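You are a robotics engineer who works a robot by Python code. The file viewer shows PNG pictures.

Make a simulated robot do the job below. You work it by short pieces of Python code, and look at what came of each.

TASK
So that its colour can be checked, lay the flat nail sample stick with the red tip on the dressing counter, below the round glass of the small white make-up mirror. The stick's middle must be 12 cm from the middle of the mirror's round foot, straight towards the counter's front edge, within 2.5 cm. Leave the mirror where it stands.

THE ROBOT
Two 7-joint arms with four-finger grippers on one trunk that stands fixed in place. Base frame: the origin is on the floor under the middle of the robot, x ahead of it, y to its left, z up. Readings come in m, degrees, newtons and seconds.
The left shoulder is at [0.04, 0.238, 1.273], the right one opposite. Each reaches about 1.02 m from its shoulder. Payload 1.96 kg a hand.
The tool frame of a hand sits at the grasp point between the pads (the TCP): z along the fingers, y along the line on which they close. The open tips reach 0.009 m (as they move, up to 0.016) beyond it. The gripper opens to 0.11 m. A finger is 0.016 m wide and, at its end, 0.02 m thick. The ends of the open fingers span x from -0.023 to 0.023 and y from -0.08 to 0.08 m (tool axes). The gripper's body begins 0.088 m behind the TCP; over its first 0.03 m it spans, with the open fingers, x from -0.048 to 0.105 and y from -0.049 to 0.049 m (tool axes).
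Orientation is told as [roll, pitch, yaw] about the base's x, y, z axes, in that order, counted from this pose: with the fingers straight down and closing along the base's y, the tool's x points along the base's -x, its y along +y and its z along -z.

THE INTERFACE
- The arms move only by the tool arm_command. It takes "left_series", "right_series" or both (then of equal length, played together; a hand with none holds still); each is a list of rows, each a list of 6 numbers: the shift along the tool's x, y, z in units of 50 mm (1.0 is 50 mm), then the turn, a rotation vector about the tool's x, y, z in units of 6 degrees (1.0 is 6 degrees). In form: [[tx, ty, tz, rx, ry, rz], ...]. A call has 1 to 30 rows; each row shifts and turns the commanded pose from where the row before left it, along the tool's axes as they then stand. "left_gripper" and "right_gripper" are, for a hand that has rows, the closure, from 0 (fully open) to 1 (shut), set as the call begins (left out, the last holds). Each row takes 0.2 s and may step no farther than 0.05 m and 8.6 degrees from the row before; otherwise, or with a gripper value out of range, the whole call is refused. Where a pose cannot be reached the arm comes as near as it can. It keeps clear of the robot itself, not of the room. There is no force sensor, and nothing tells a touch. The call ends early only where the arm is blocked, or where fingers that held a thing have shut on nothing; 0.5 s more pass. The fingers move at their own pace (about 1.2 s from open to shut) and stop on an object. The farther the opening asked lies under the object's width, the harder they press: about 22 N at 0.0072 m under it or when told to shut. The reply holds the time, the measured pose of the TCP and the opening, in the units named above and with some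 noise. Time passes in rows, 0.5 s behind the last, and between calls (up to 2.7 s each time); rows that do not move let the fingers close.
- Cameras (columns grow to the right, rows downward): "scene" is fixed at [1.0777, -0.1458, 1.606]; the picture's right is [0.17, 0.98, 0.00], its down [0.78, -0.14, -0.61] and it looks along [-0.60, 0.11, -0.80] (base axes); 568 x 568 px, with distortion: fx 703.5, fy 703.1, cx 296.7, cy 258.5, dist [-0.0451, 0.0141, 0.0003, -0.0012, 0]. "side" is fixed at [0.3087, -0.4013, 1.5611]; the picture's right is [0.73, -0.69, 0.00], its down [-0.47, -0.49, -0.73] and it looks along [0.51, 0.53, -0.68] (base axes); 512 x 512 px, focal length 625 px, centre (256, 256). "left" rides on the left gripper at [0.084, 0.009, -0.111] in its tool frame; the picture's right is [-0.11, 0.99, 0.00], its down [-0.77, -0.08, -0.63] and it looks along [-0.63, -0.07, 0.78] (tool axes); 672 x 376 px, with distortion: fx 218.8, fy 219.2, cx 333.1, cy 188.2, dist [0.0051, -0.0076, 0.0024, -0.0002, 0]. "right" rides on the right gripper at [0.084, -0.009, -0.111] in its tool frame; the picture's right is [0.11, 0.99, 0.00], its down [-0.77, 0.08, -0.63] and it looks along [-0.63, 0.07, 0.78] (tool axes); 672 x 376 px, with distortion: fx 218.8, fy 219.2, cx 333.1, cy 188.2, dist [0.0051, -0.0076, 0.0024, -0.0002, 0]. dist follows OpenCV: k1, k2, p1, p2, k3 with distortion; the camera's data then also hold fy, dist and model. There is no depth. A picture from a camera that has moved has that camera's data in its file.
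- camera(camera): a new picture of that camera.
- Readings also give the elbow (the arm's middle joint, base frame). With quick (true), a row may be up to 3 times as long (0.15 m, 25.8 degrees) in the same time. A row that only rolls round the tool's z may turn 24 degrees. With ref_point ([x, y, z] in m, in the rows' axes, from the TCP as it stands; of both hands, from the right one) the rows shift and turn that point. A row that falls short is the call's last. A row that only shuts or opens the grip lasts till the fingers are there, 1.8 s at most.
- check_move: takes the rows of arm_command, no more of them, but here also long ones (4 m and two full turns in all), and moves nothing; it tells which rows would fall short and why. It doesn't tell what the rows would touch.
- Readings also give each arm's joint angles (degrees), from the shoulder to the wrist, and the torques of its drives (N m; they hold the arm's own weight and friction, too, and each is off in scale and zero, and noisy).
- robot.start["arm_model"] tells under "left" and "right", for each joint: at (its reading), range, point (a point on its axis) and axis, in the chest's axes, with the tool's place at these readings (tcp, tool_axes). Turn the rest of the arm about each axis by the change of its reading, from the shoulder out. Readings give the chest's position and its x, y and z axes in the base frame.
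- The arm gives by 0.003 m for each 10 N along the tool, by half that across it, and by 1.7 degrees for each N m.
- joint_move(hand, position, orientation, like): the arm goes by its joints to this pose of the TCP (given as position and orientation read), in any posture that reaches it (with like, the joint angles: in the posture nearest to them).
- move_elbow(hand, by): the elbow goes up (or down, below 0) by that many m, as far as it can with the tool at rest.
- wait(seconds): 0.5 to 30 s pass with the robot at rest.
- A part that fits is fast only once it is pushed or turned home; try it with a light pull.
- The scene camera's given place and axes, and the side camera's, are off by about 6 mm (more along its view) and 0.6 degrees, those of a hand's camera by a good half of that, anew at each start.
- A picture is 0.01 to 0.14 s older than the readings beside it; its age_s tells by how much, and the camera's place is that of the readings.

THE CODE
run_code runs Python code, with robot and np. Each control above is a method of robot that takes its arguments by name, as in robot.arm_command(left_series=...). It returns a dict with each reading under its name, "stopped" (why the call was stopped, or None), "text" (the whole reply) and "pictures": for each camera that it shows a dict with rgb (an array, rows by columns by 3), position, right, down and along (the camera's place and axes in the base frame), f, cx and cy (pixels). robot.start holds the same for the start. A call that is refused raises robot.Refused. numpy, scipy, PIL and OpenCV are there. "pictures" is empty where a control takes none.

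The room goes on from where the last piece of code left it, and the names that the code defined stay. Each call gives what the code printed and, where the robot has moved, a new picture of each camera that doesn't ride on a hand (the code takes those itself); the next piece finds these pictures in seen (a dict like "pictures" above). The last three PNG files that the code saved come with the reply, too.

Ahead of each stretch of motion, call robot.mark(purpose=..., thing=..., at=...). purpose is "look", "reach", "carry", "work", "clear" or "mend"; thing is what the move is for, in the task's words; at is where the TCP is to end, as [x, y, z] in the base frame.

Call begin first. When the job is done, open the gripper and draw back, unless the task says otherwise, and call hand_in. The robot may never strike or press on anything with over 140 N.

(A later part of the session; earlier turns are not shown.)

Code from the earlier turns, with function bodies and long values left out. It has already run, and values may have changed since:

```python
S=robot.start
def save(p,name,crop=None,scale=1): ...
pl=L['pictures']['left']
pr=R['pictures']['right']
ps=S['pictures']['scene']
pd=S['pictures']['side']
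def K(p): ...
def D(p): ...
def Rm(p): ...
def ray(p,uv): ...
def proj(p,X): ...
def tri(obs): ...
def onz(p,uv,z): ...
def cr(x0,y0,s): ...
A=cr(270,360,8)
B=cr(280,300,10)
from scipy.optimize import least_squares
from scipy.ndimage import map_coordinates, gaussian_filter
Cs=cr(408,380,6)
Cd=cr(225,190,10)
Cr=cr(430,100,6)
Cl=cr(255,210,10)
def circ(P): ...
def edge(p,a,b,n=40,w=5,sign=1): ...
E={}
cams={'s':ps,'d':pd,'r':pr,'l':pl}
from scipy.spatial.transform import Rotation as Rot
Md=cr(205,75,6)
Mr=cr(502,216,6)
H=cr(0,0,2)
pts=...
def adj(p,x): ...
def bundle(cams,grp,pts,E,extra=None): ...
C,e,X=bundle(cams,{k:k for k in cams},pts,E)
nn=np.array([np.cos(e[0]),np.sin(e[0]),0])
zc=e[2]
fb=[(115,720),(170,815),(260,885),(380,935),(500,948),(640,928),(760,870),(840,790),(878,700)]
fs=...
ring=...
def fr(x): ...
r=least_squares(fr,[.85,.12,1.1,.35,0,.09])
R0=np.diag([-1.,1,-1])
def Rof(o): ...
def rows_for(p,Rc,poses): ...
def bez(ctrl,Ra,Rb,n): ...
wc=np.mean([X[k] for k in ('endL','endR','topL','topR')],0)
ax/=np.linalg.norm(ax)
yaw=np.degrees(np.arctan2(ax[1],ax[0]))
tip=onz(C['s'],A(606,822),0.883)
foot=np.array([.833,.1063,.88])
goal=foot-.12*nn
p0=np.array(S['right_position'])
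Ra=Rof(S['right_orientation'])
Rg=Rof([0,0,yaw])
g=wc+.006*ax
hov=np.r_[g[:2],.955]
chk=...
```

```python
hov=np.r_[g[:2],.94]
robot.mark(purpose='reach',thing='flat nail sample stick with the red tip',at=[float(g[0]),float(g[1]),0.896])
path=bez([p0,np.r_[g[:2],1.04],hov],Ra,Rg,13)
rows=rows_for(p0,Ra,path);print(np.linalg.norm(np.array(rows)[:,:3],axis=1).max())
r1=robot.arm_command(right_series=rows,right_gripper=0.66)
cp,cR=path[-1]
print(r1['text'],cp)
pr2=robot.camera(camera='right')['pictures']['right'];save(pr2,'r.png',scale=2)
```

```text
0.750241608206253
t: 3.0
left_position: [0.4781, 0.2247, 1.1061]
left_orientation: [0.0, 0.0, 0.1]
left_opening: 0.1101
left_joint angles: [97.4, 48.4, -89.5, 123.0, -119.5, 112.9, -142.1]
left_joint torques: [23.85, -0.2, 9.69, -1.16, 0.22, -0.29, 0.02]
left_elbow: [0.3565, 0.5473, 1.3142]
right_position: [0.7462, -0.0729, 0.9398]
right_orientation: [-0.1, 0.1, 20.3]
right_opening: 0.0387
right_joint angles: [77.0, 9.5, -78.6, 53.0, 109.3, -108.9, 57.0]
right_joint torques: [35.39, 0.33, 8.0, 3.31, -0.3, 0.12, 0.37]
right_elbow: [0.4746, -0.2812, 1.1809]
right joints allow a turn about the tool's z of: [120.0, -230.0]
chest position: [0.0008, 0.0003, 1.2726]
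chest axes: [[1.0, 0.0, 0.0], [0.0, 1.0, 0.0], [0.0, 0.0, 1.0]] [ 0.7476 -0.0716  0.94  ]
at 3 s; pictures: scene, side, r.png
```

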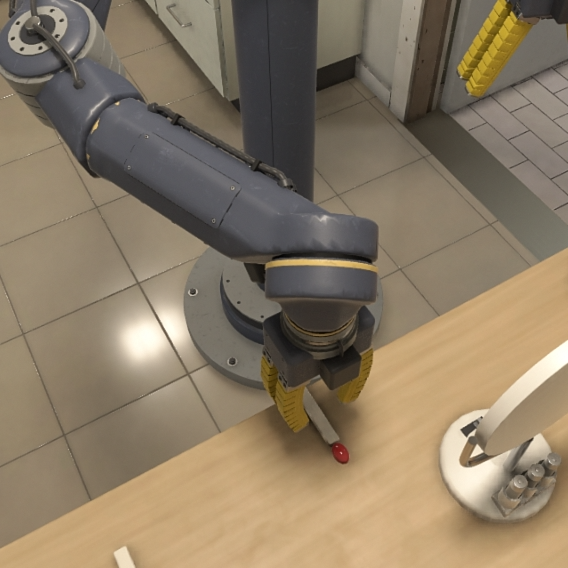

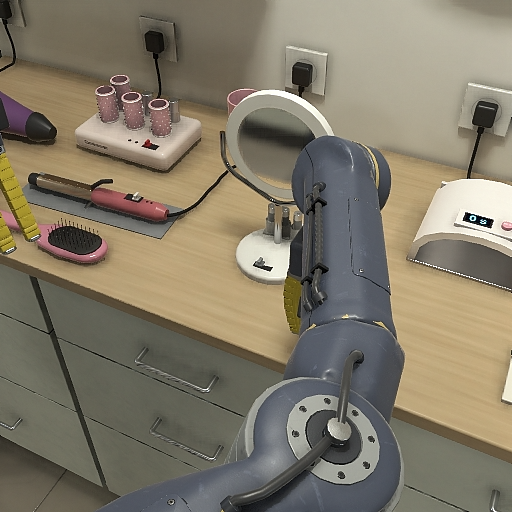

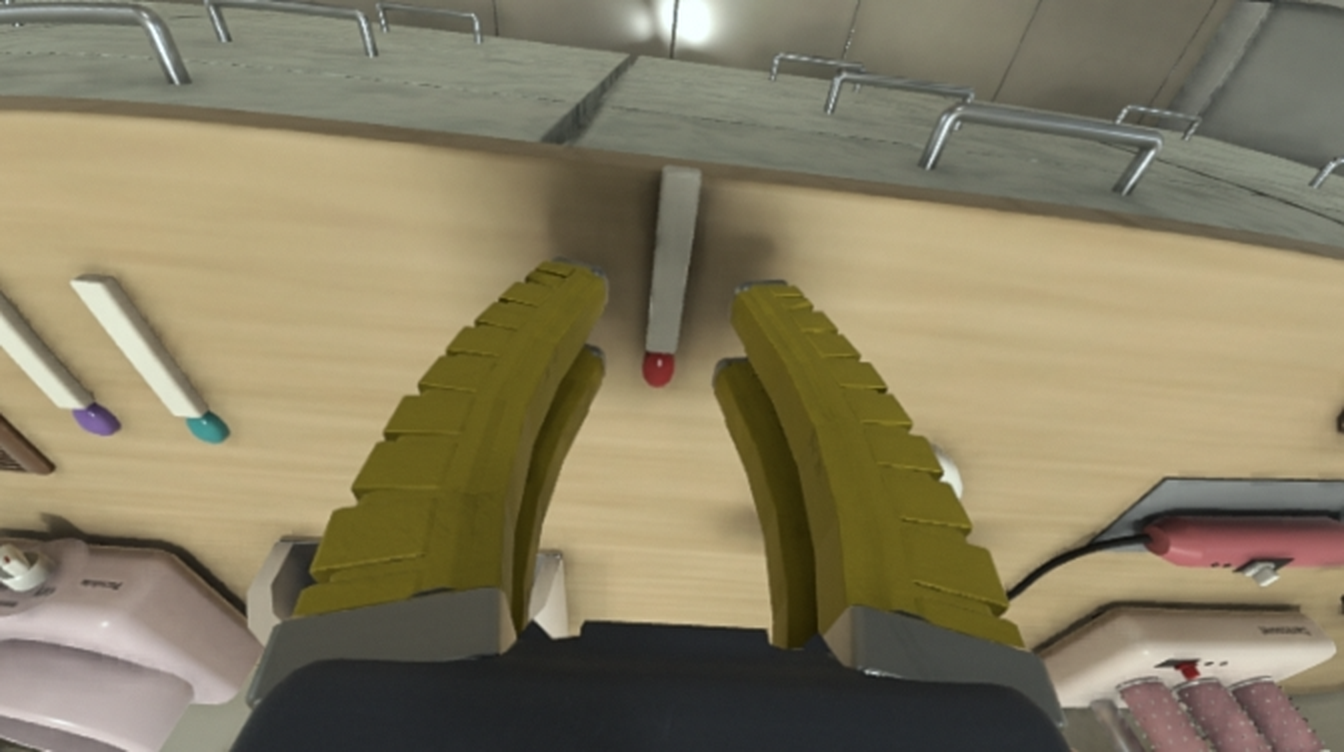

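```python
ps2=seen['scene'];pd2=seen['side']
print({a:b for a,b in pr2.items() if a!='rgb'})
save(pr2,'a.png',crop=(265,65,405,205),scale=7)
save(ps2,'b.png',crop=(250,340,390,480),scale=7)
save(pr2,'c.png',crop=(0,115,130,245),scale=7)
for n in ('endL','endR','topL','topR'): print(n,(proj(pr2,X[n])[0]+.5-[265,65])*7)
```

```text
{'position': array([ 0.6718, -0.1094,  1.0495]), 'right': array([-0.4448,  0.8956, -0.    ]), 'down': array([0.697 , 0.3462, 0.628 ]), 'along': array([ 0.5624,  0.2792, -0.7783]), 'f': 218.8, 'cx': 333.1, 'cy': 188.2, 'fy': 219.2, 'dist': array([ 0.0051, -0.0076,  0.0024, -0.0002,  0.    ]), 'model': 'radial', 'age_s': 0.044}
endL [596.2332 151.1064]
endR [463.7779 141.6711]
topL [503.4853 784.5552]
topR [406.0997 780.2445]
at 3 s; pictures: a.png, b.png, c.png
```

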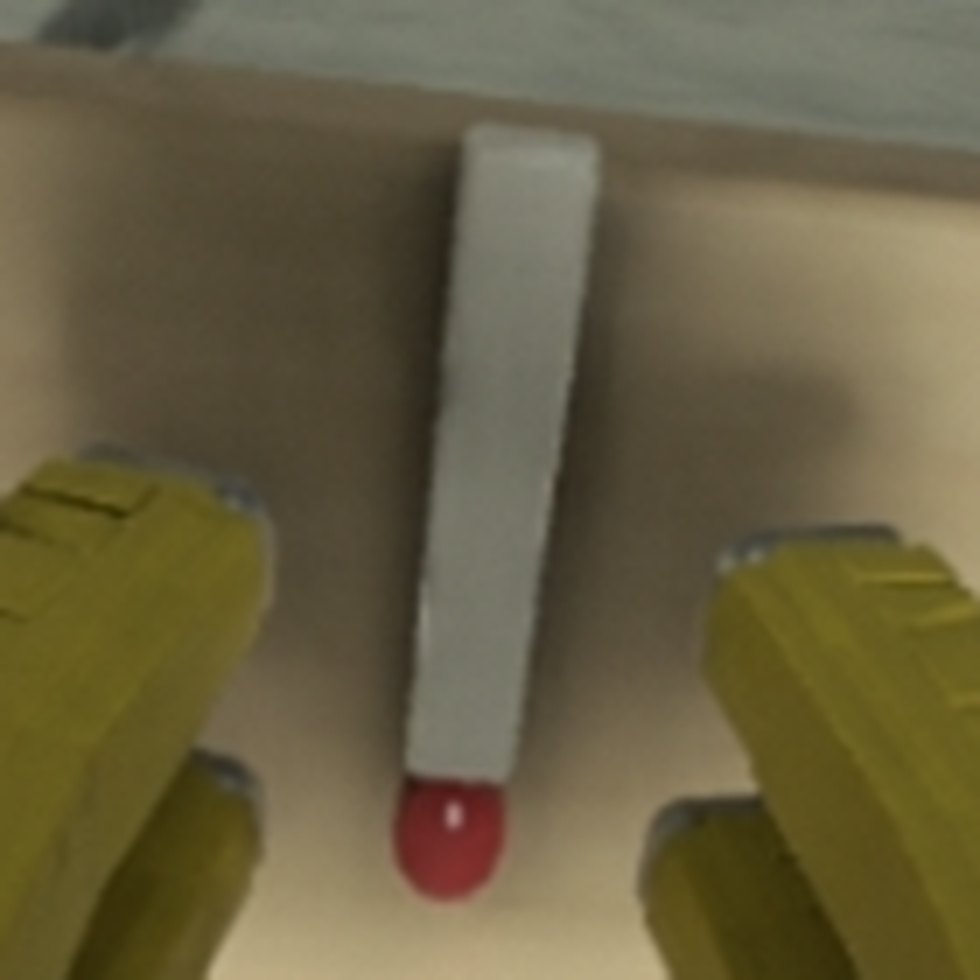

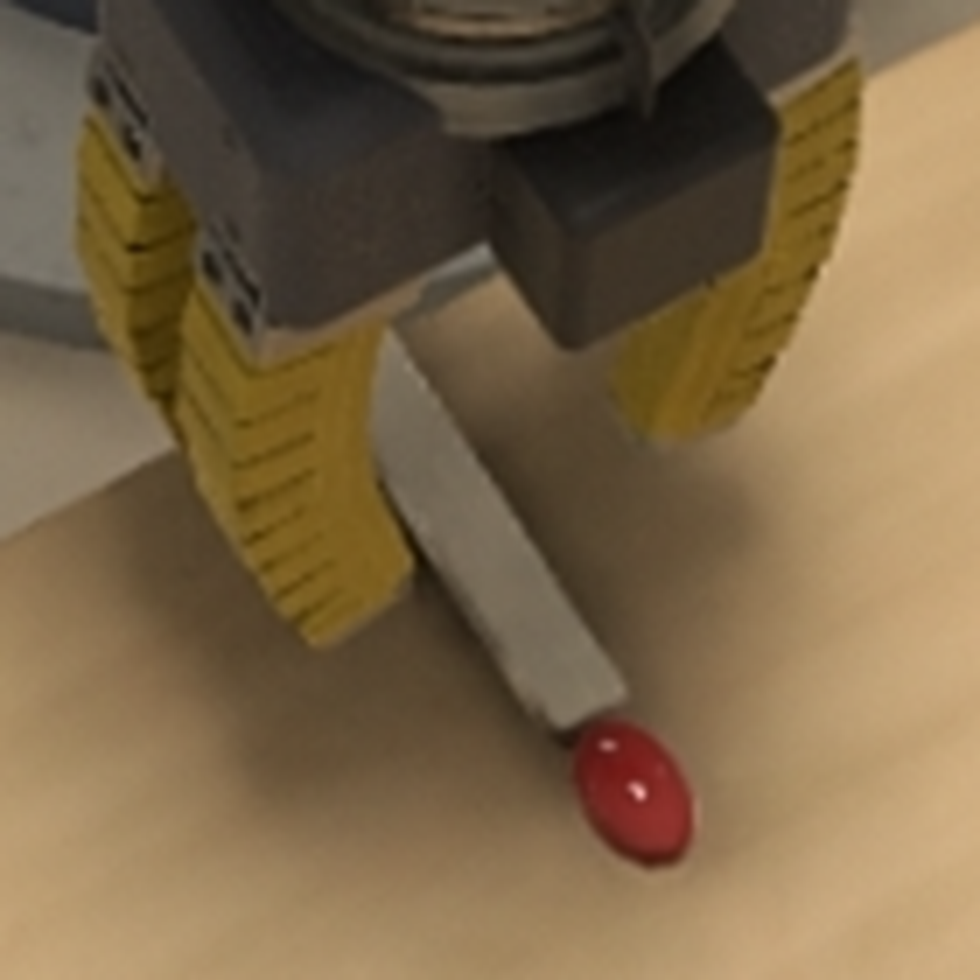

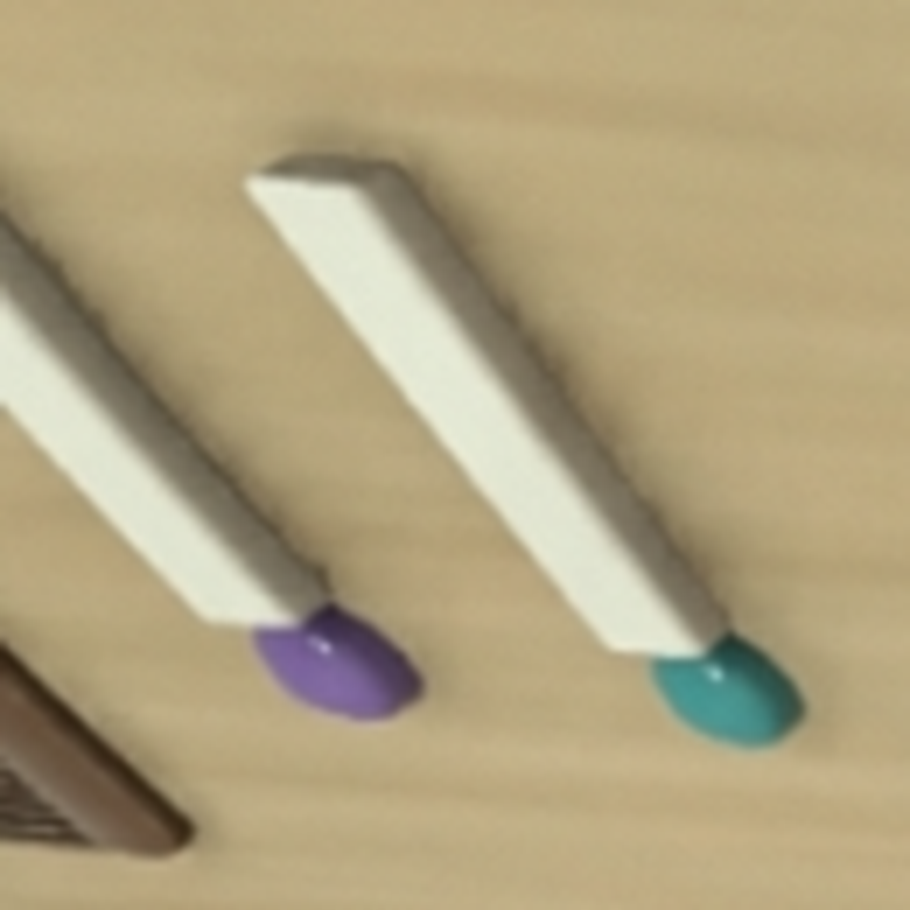

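```python
save(pr,'a.png',crop=(270,165,350,245),scale=12)
save(pd2,'b.png',crop=(260,260,340,350),scale=10)
```

```text
at 3 s; pictures: a.png, b.png
```

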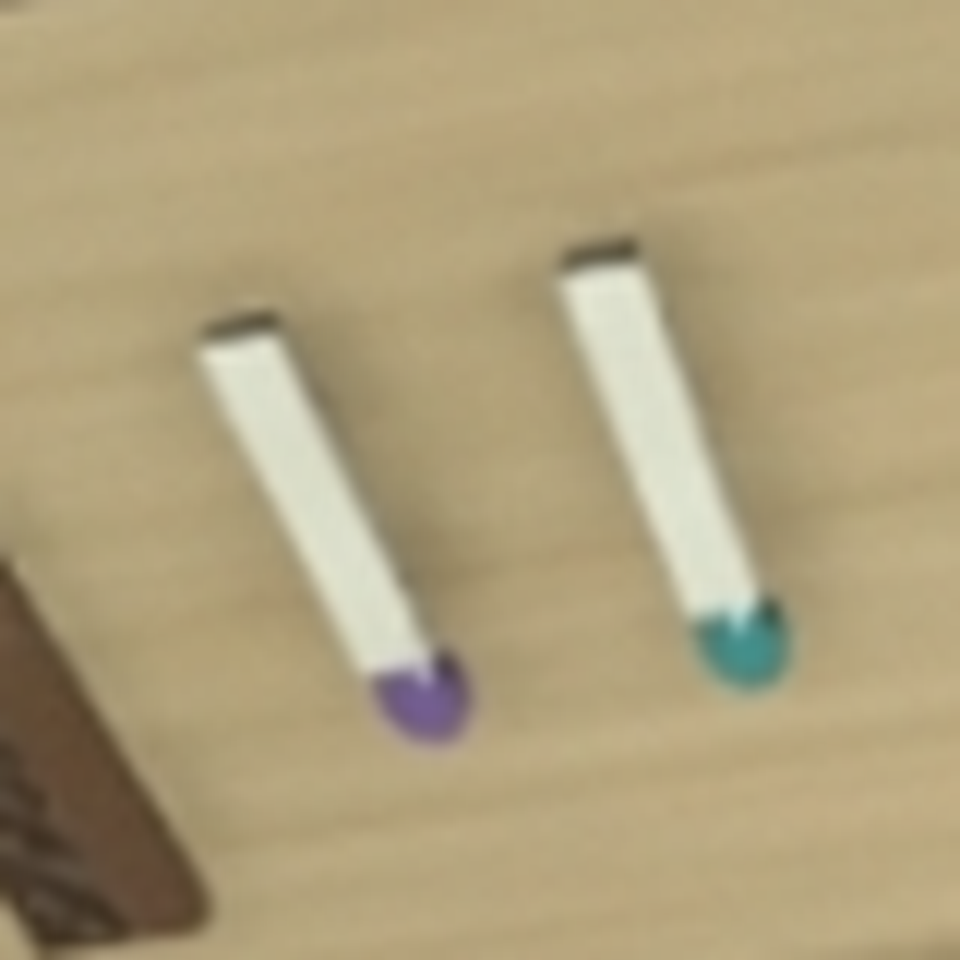

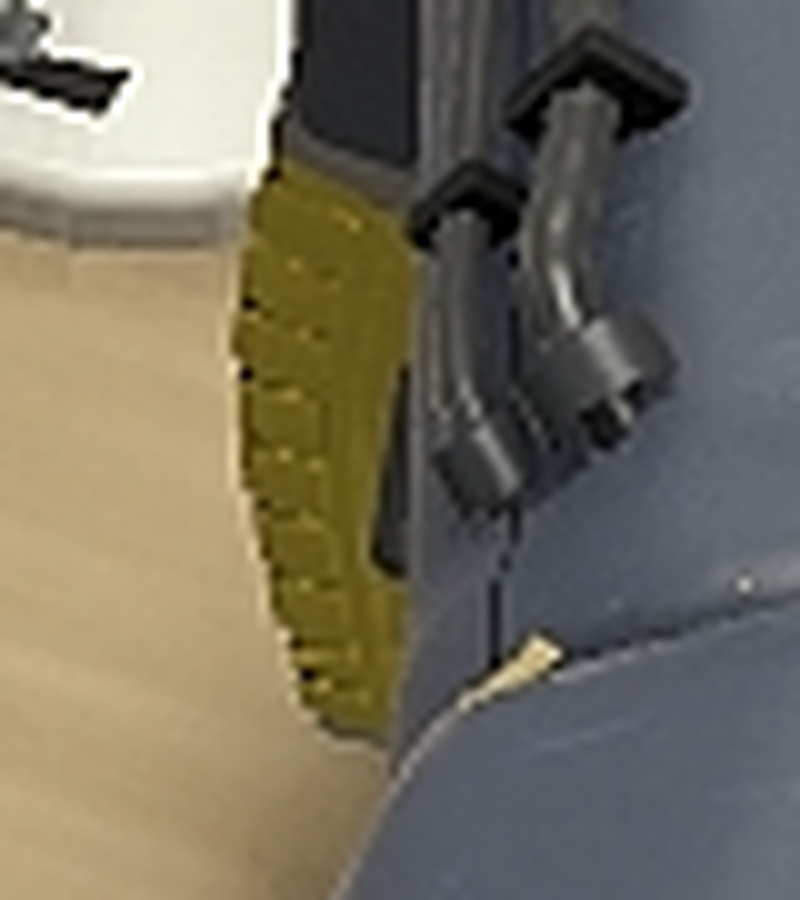

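```python
Q=cr(265,65,7);T2=cr(0,115,7);T1=cr(270,165,12)
cams['q']=pr2
pts['endL']['q']=Q(600,157);pts['endR']['q']=Q(463,147);pts['topL']['q']=Q(513,783);pts['topR']['q']=Q(405,775)
pts['tR']={'q':T2(243,177),'r':T1(558,279),'s':H(226,1104)}
pts['tL']={'q':T2(355,187),'r':T1(640,263),'s':H(251,1092)}
pts['tR2']={'q':T2(612,650),'r':T1(690,622)}
pts['tL2']={'q':T2(705,658),'r':T1(760,607)}
pts['pR2']={'q':T2(208,620),'r':T1(367,680)}
pts['pL2']={'q':T2(302,626),'r':T1(436,664)}
E['q']=np.vstack([edge(pr2,(10,55),(250,75),18,4),edge(pr2,(400,93),(665,131),18,4)])
grp={k:k for k in cams};grp['q']='r'
lev=['endL','endR','topL','topR','tR','tL','tR2','tL2','pR2','pL2']
C,e,X=bundle(cams,grp,pts,E,lambda C,e,X:[(X[n][2]-np.mean([X[m][2] for m in lev]))/.0003 for n in lev])
for th in (.004,.005,.006,.007,.008):
    print(th,(proj(C['q'],X['tL']-[0,0,th])[0]+.5-[0,115])*7,(proj(C['q'],X['tL2']-[0,0,th])[0]+.5-[0,115])*7,(proj(C['d'],X['endR']-[0,0,th])[0]+.5-[280,300])*10)
pm=np.array(r1['right_position']);Rmm=Rof(r1['right_orientation'])
for t in ([.023,-.019,.015],[.023,.019,.015],[.023,-.039,.015],[.023,.039,.015],[-.007,-.019,.015],[-.007,.019,.015],[-.023,-.019,.015],[-.023,-.039,.015],[-.023,.019,.015]):
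    P=pm+Rmm@t;print(t,(proj(C['q'],P)[0]+.5-[265,65])*7,(proj(C['s'],P)[0]+.5-[250,340])*7,(proj(C['d'],P)[0]+.5-[260,260])*10)
```

```text
cost 12.588420822790637 176
{'d': array([ 0.001 ,  0.0003,  0.0011, -0.0038,  0.0017,  0.0049]), 'l': array([ 0.0021, -0.001 ,  0.0009,  0.0017,  0.0032,  0.0005]), 'r': array([ 0.0008,  0.0003, -0.0022, -0.0062,  0.0002,  0.0014]), 's': array([-0.0029, -0.002 ,  0.0016,  0.0068, -0.004 ,  0.0021])}
edge 20.28251818932177 [0.6348 0.8766] [0.0021 0.0017 0.0023]
endL [ 0.7029 -0.0795  0.8861] [0.0017 0.0013 0.0022]
endR [ 0.7082 -0.092   0.8861] [0.0018 0.0013 0.0022]
topR [ 0.7816 -0.0647  0.8861] [0.002  0.0014 0.0022]
topL [ 0.7767 -0.0521  0.8861] [0.0019 0.0014 0.0022]
sfr [0.7937 0.0767 0.8959] [0.002  0.0015 0.0023]
sbr [0.8032 0.0804 0.8966] [0.002  0.0015 0.0023]
sfl [0.7829 0.1044 0.8964] [0.002  0.0016 0.0023]
k1 [0.8765 0.0998 0.9489] [0.0021 0.0016 0.0022]
k2 [0.8688 0.1201 0.9492] [0.0021 0.0016 0.0022]
k3 [0.8609 0.1412 0.9485] [0.0021 0.0017 0.0022]
yokeR [0.8767 0.0253 1.079 ] [0.0021 0.0014 0.002 ]
tR [ 0.8542 -0.2969  0.8862] [0.0022 0.0016 0.0022]
tL [ 0.8502 -0.2845  0.8861] [0.0021 0.0016 0.0022]
tR2 [ 0.9287 -0.2701  0.8861] [0.0026 0.0017 0.0022]
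tL2 [ 0.9244 -0.2576  0.8861] [0.0026 0.0017 0.0022]
pR2 [ 0.9493 -0.3262  0.8861] [0.0026 0.0019 0.0022]
pL2 [ 0.9443 -0.3131  0.8861] [0.0026 0.0019 0.0022]
0.004 [385.7948 171.6742] [725.3966 639.2587] [337.6925 744.6965]
0.005 [393.4728 167.8177] [730.595  634.7074] [337.2397 749.2526]
0.006 [401.0985 163.9932] [735.7622 630.1855] [336.7876 753.8013]
0.007 [408.672  160.2005] [740.8983 625.6926] [336.3363 758.3424]
0.008 [416.1938 156.439 ] [746.0036 621.2285] [335.8857 762.8762]
[0.023, -0.019, 0.015] [279.8588 477.5817] [279.3558 362.0876] [716.9069 873.8269]
[0.023, 0.019, 0.015] [702.7441 518.696 ] [491.7651 250.0063] [444.67   774.3108]
[0.023, -0.039, 0.015] [ 50.5413 455.4474] [164.9288 422.3855] [863.5508 927.4325]
[0.023, 0.039, 0.015] [919.0118 539.864 ] [600.9721 192.3044] [304.646 723.125]
[-0.007, -0.019, 0.015] [272.9006 754.1832] [379.3452 518.4503] [798.4771 713.0782]
[-0.007, 0.019, 0.015] [645.1486 785.739 ] [594.5888 401.6339] [531.4588 618.2642]
[-0.023, -0.019, 0.015] [269.8171 875.8608] [434.3922 604.4934] [840.406  630.4496]
[-0.023, -0.039, 0.015] [ 81.027  861.0594] [317.5126 668.7905] [982.6618 680.2022]
[-0.023, 0.019, 0.015] [619.7501 903.6049] [651.1566 485.0339] [576.0945 538.0089]
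at 3 s; pictures: none, as the robot has not moved
```

```python
wc=np.mean([X[k] for k in ('endL','endR','topL','topR')],0)
g=np.r_[(wc+.006*ax)[:2],.8955]
robot.mark(purpose='reach',thing='flat nail sample stick with the red tip',at=[float(v) for v in g])
path=bez([cp,g],cR,cR,6)
r2=robot.arm_command(right_series=rows_for(cp,cR,path));cp,cR=path[-1]
def show(r): print(r['stopped'],*[(k,r[k]) for k in r if k.startswith('right')],sep='\n')
show(r2);print(cp)
pr3=robot.camera(camera='right')['pictures']['right'];save(pr3,'a.png',crop=(255,75,415,235),scale=6)
ps3=robot.camera(camera='scene')['pictures']['scene'];save(ps3,'b.png',crop=(250,340,390,480),scale=7)
for n in ('endL','endR','topL','topR'): print(n,(proj(adj(pr3,np.array([ 0.0008,0.0003,-0.0022,-0.0062,0.0002,0.0014])),X[n])[0]+.5-[255,75])*6)
```

```text
None
('right_position', [0.7472, -0.0708, 0.8951])
('right_orientation', [-0.1, 0.2, 20.2])
('right_opening', 0.0387)
('right_joint angles', [73.7, 8.0, -78.4, 49.3, 104.8, -104.6, 52.9])
('right_joint torques', [34.31, -1.27, 7.52, 2.87, -0.28, 0.34, 0.3])
('right_elbow', [0.467, -0.2658, 1.1555])
("right joints allow a turn about the tool's z of", [120.0, -220.0])
[ 0.748  -0.07    0.8955]
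endL [597.0297 190.0104]
endR [448.4867 180.4188]
topL [498.6014 803.4571]
topR [393.7381 797.6402]
at 5 s; pictures: scene, side, a.png, b.png
```

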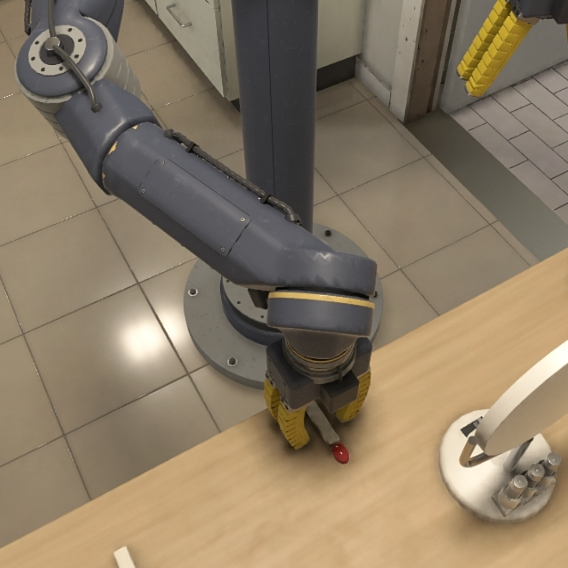

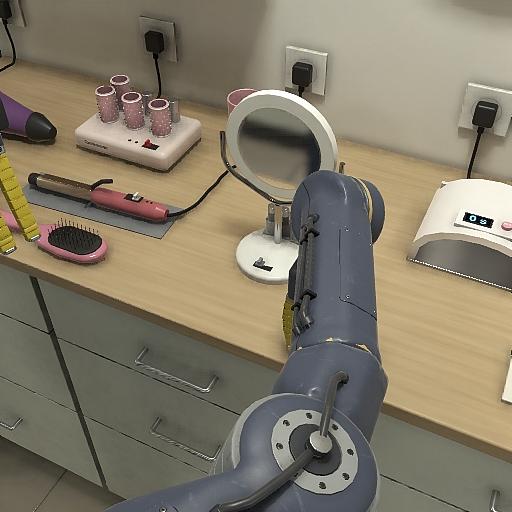

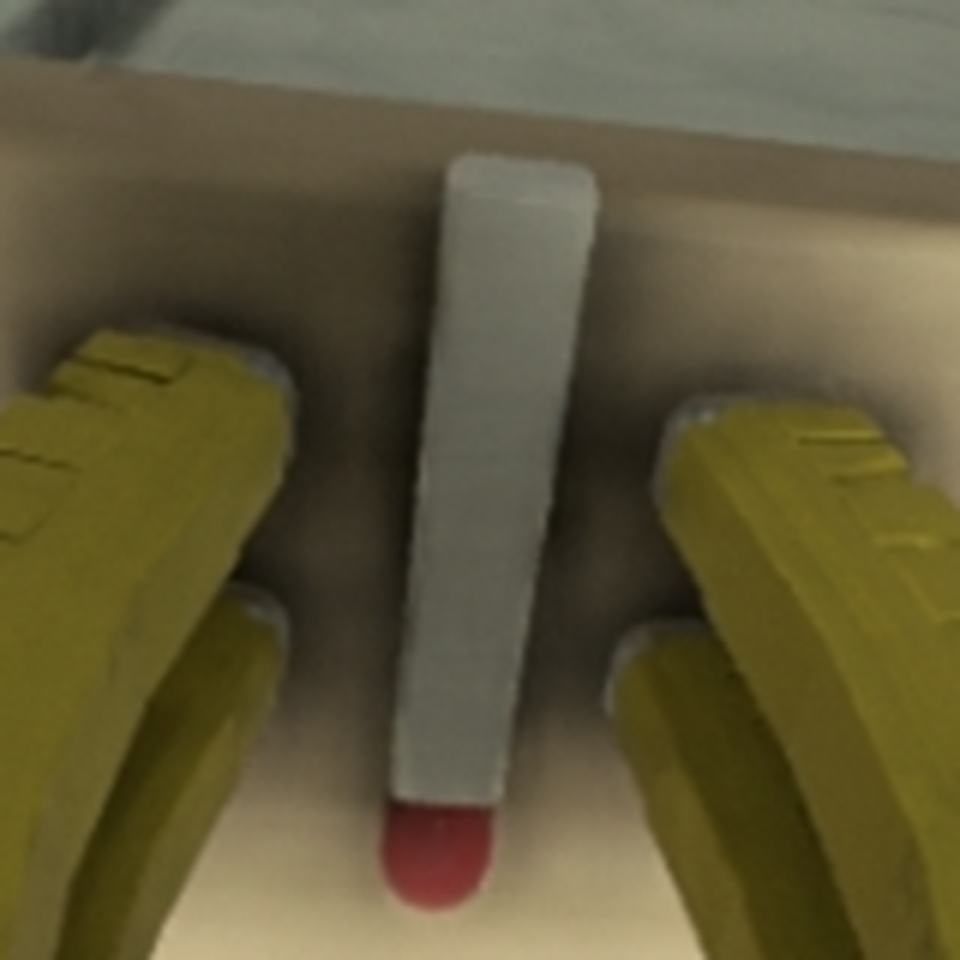

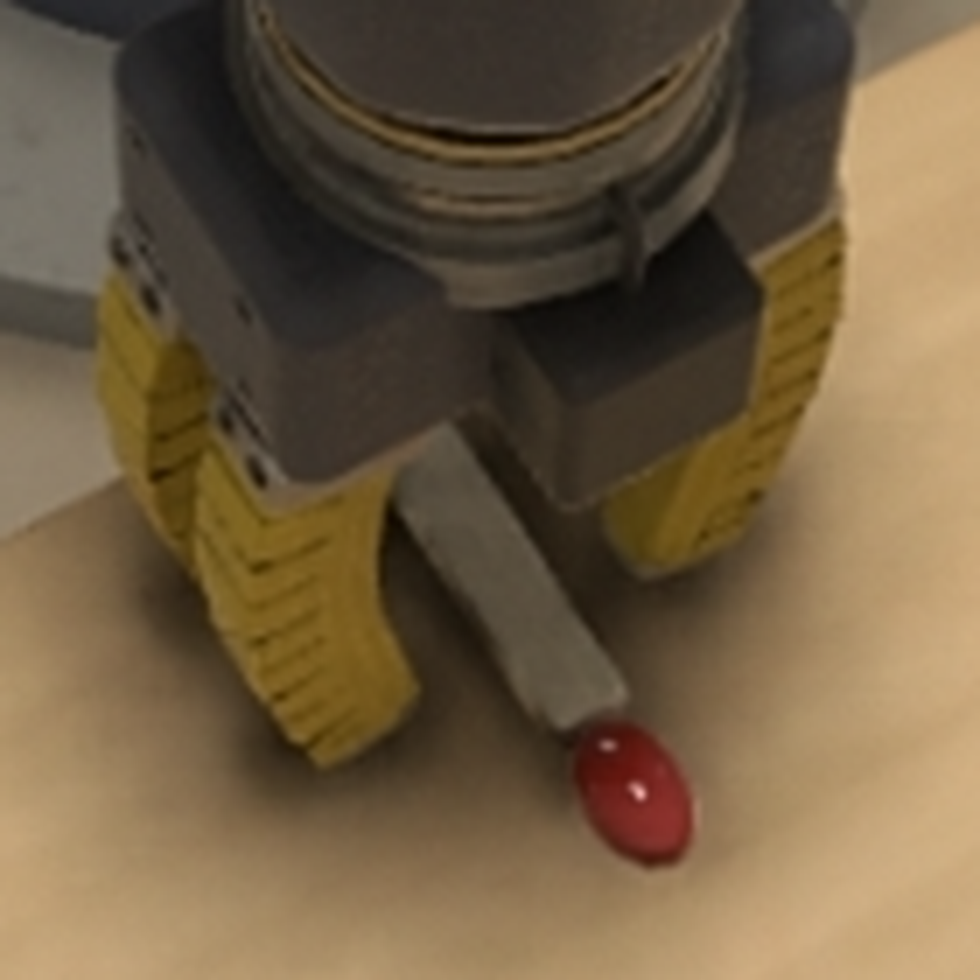

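```python
xr=np.array([ 0.0008,0.0003,-0.0022,-0.0062,0.0002,0.0014]);c3=adj(pr3,xr)
Q3=cr(255,75,6);S3=cr(250,340,7)
print(tri([(c3,Q3(285,668)),(C['s'],S3(418,712))]))
print(tri([(c3,Q3(606,708)),(C['s'],S3(642,580))]))
print(tri([(c3,Q3(391,797)),(C['s'],S3(558,733))]))
print(tri([(c3,Q3(500,805)),(C['s'],S3(628,694))]))
def avg(cam,n=6):
    ims=[robot.camera(camera=cam)['pictures'][cam] for _ in range(n)];q=dict(ims[-1]);q['rgb']=np.mean([np.asarray(i['rgb'],float) for i in ims],0);return q
a=avg('right');a['rgb']=np.clip(a['rgb']*2,0,255);save(a,'a.png',crop=(275,120,395,210),scale=10)
b=avg('scene');b['rgb']=np.clip(b['rgb']*2,0,255);save(b,'b.png',crop=(275,390,365,460),scale=13)
```

```text
(array([ 0.772 , -0.0841,  0.8809]), [0.0002, 0.0002])
(array([ 0.7581, -0.0462,  0.8839]), [0.0004, 0.0004])
(array([ 0.7816, -0.0647,  0.8863]), [0.0004, 0.0004])
(array([ 0.777, -0.052,  0.886]), [0.0003, 0.0003])
at 5 s; pictures: a.png, b.png
```

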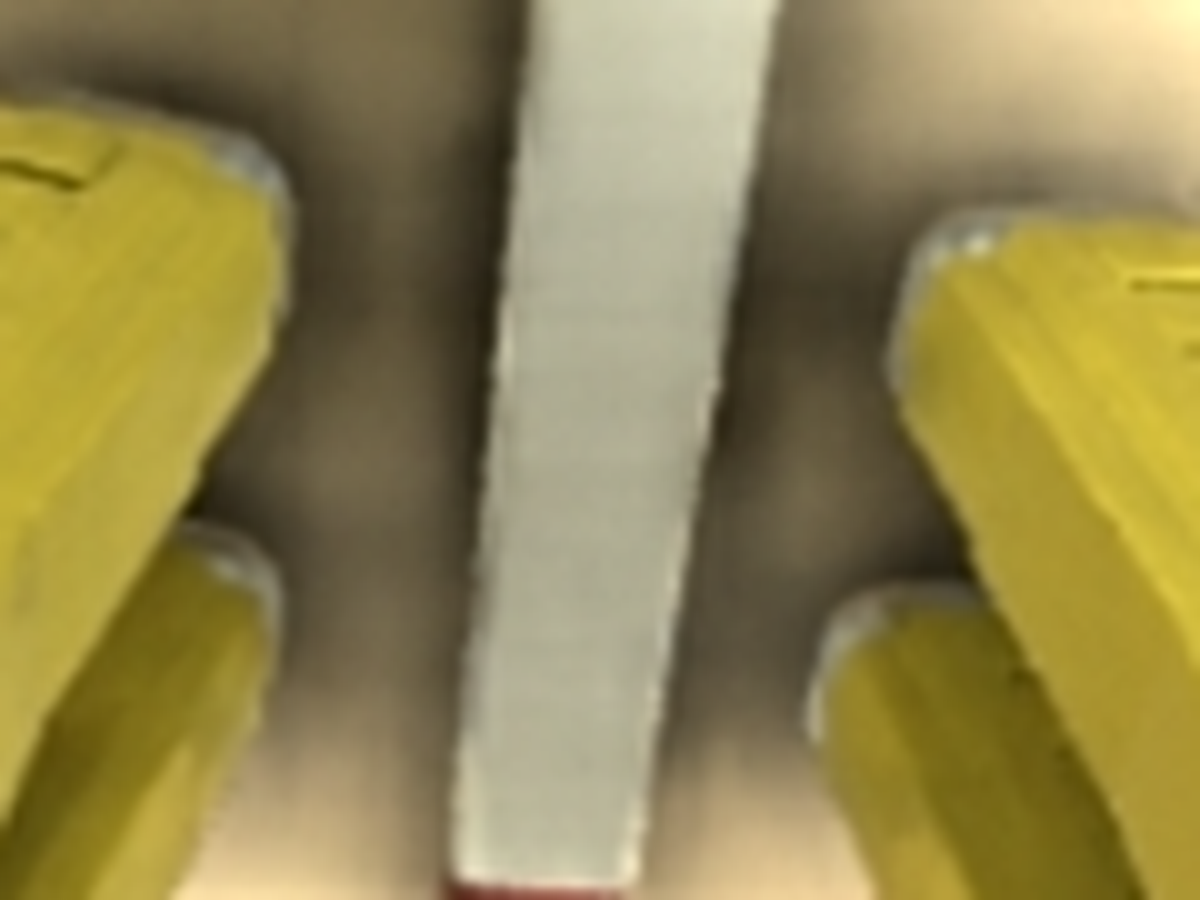

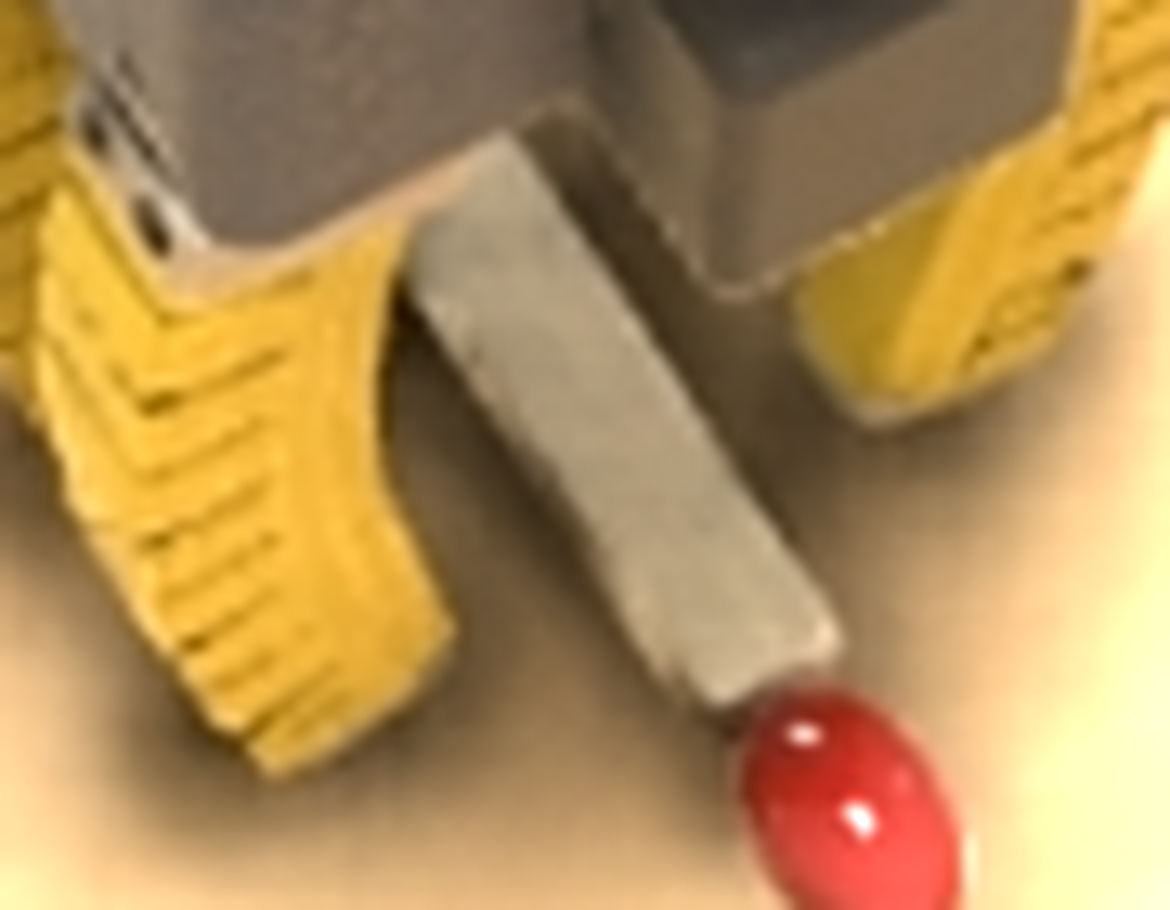

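```python
g2=cp-[0,0,.0015]
robot.mark(purpose='reach',thing='flat nail sample stick with the red tip',at=[float(v) for v in g2])
path=bez([cp,g2],cR,cR,2)+[(g2,cR)]*3
r3=robot.arm_command(right_series=rows_for(cp,cR,path),right_gripper=0.96);cp,cR=path[-1]
show(r3)
a=avg('right',3);pr4=dict(a);a['rgb']=np.clip(a['rgb']*1.6,0,255);save(a,'a.png',crop=(255,75,415,235),scale=6)
b=avg('scene',3);save(b,'b.png',crop=(250,340,390,480),scale=7)
```

```text
stopped in row 1 (right hand): the held thing left the tool; the commanded pose is now the measured one
('right_position', [0.7483, -0.0711, 0.8939])
('right_orientation', [-0.1, 0.1, 20.2])
('right_opening', 0.0127)
('right_joint angles', [73.6, 8.0, -78.5, 49.3, 104.7, -104.4, 52.9])
('right_joint torques', [35.18, -0.32, 7.39, 4.04, -0.21, 0.06, 0.38])
('right_elbow', [0.467, -0.2658, 1.1555])
("right joints allow a turn about the tool's z of", [120.0, -220.0])
at 6 s; pictures: scene, side, a.png, b.png
```

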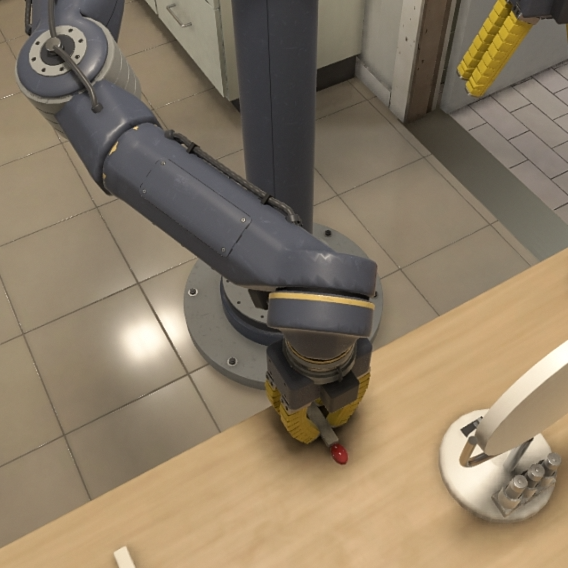

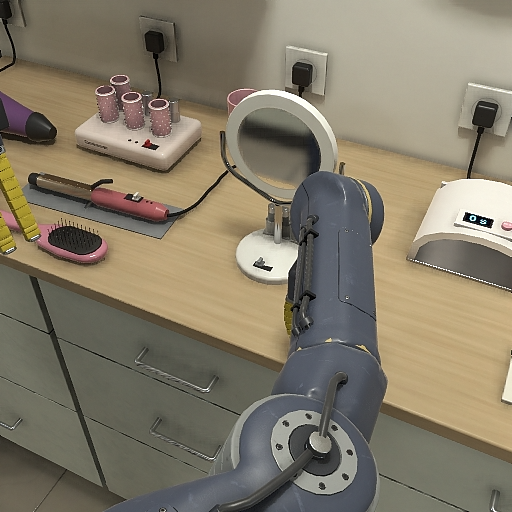

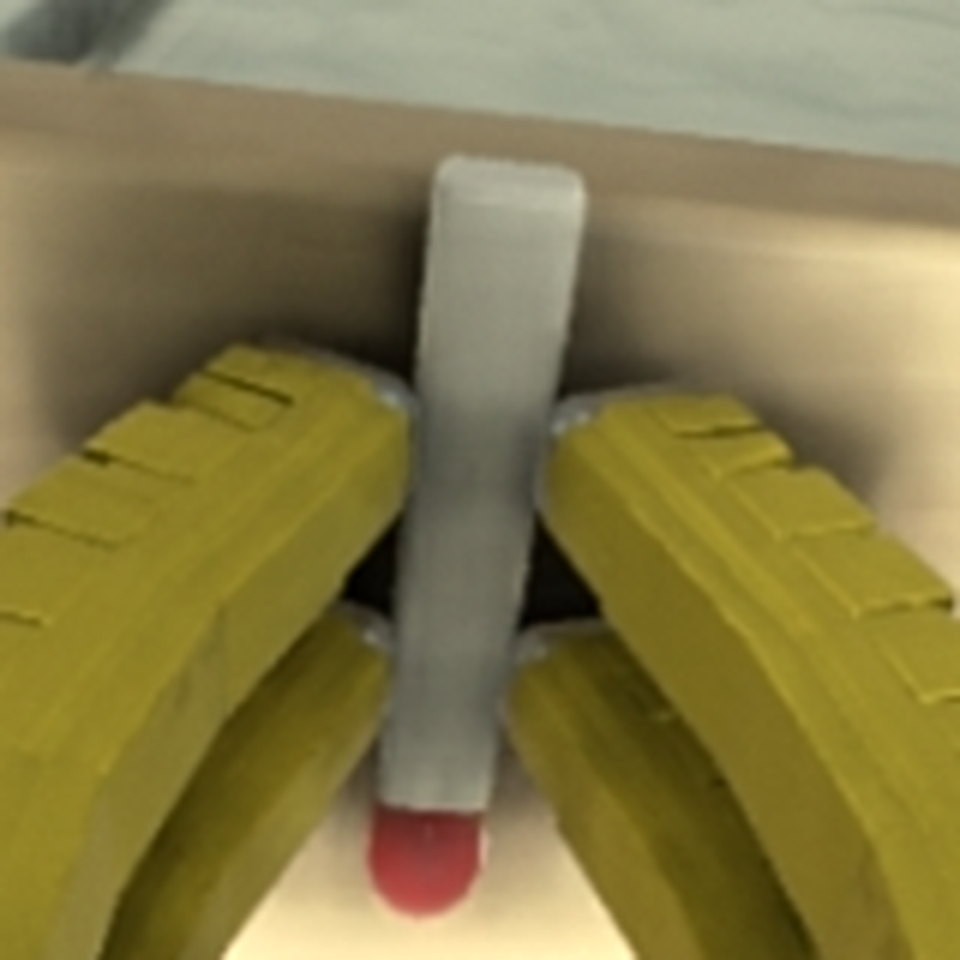

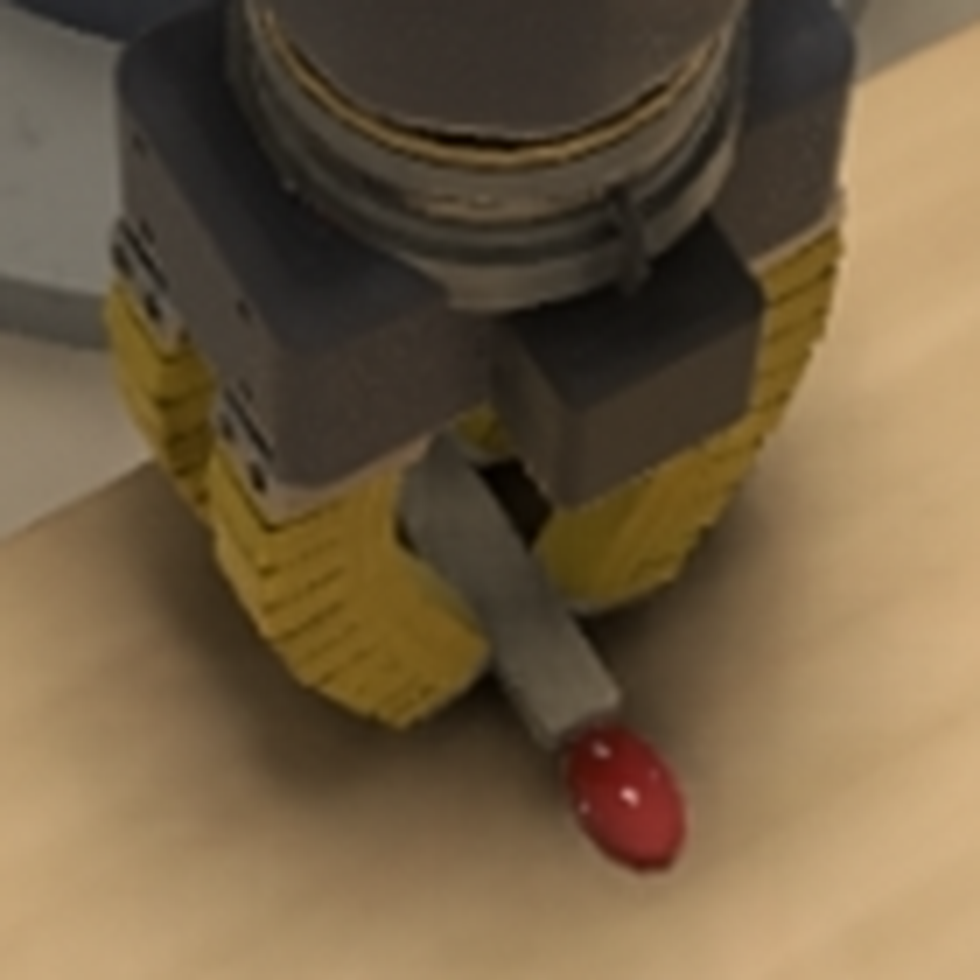

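```python
nn=np.array([np.cos(e[0]),np.sin(e[0]),0]);tt=np.array([-nn[1],nn[0],0])
f1=circ(np.array([onz(C['d'],Cd(*u),.880) for u in fb]))[0];f2=circ(np.array([onz(C['s'],Cs(*u),.888) for u in fs]))[0];print(f1,f2)
foot=np.r_[(f1[:2]+f2[:2])/2,.88];goal=foot-.12*nn
cp=np.array(r3['right_position']);cR=Rof(r3['right_orientation']);gz=cp[2]
off=(wc+.0125*ax-cp)@ax
place=np.r_[(goal-off*ax)[:2],gz+.0004];print(goal,off,place)
robot.mark(purpose='carry',thing='flat nail sample stick with the red tip',at=[float(v) for v in place])
path=bez([cp,cp+[0,0,.018],cp+[0,0,.025]+.006*tt],cR,cR,4)
r4=robot.arm_command(right_series=rows_for(cp,cR,path),right_gripper=0.96);cp,cR=path[-1]
show(r4)
a=avg('right',3);pr5=dict(a);a['rgb']=np.clip(a['rgb']*1.6,0,255);save(a,'a.png',crop=(255,75,415,235),scale=6)
```

```text
[0.8324 0.1065 0.0606] [0.8329 0.1073 0.0612]
[0.7201 0.0653 0.88  ] 0.0065754582889104626 [0.714  0.063  0.8943]
None
('right_position', [0.7472, -0.0648, 0.9186])
('right_orientation', [-0.1, 0.1, 20.2])
('right_opening', 0.0123)
('right_joint angles', [75.4, 8.1, -78.3, 50.8, 106.8, -107.0, 55.4])
('right_joint torques', [35.11, 0.0, 7.98, 3.32, -0.31, 0.01, 0.32])
('right_elbow', [0.4701, -0.2674, 1.1686])
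("right joints allow a turn about the tool's z of", [120.0, -230.0])
at 7 s; pictures: scene, side, a.png
```

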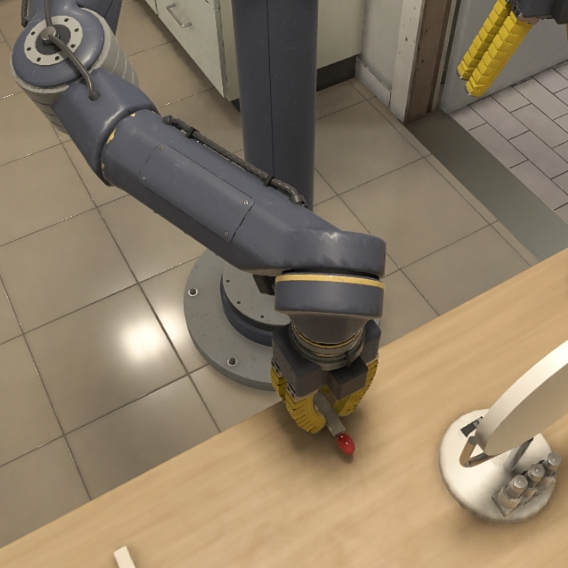

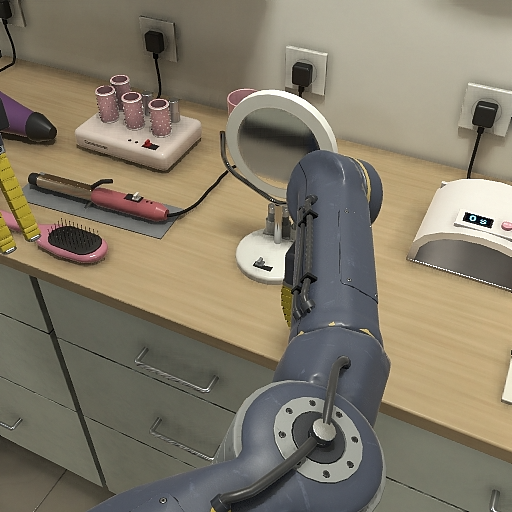

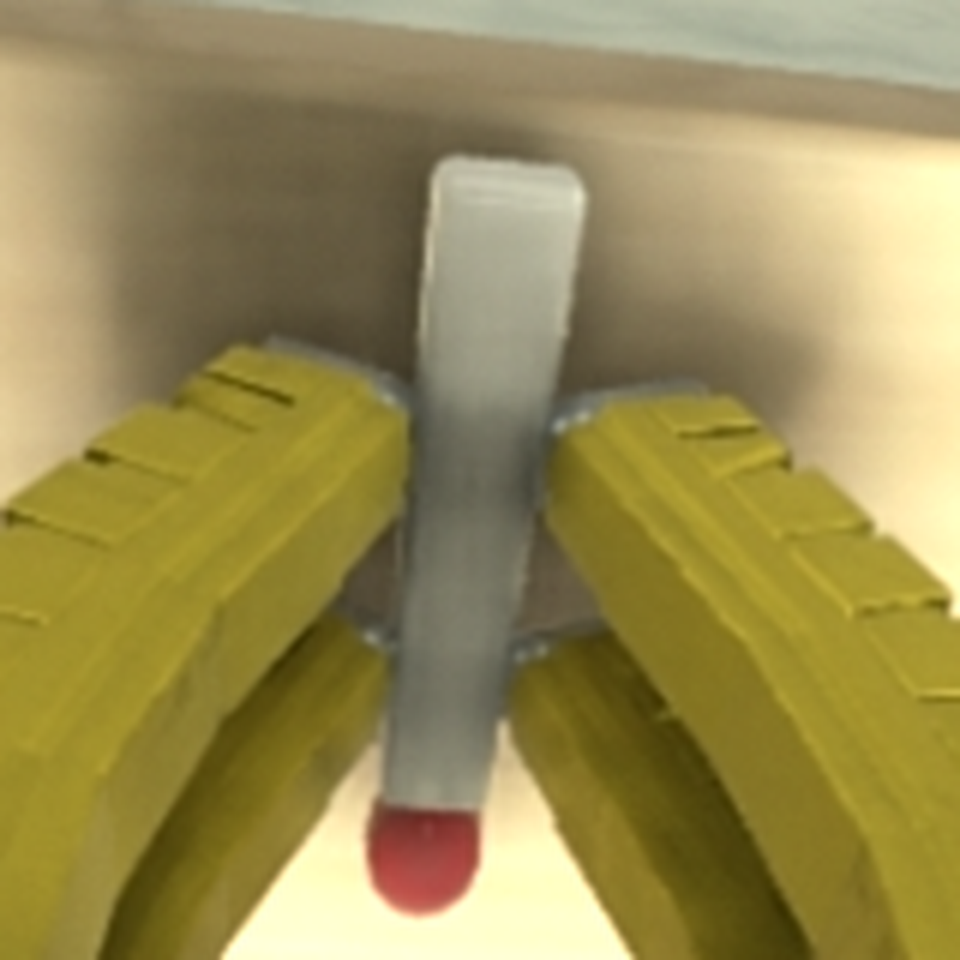

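```python
place=np.r_[(goal-off*ax-.001*nn)[:2],gz+.0003]
robot.mark(purpose='carry',thing='flat nail sample stick with the red tip',at=[float(v) for v in place])
path=bez([cp,cp+.04*tt+[0,0,.015],place+[0,0,.045],place+[0,0,.025],place],cR,cR,13)
r5=robot.arm_command(right_series=rows_for(cp,cR,path));cp,cR=path[-1]
show(r5);print(cp)
a=avg('right',3);pr6=dict(a);save(a,'a.png',crop=(225,65,445,305),scale=4)
b=avg('scene',3);save(b,'b.png',crop=(360,320,568,528),scale=5)
```

```text
None
('right_position', [0.7128, 0.0642, 0.894])
('right_orientation', [-0.1, 0.1, 20.2])
('right_opening', 0.0123)
('right_joint angles', [73.7, -4.6, -80.0, 44.6, 103.5, -104.4, 61.0])
('right_joint torques', [33.77, -2.41, 7.03, 3.86, -0.24, 0.02, 0.32])
('right_elbow', [0.4657, -0.17, 1.1576])
("right joints allow a turn about the tool's z of", [110.0, -230.0])
[0.713  0.0627 0.8942]
at 10 s; pictures: scene, side, a.png, b.png
```

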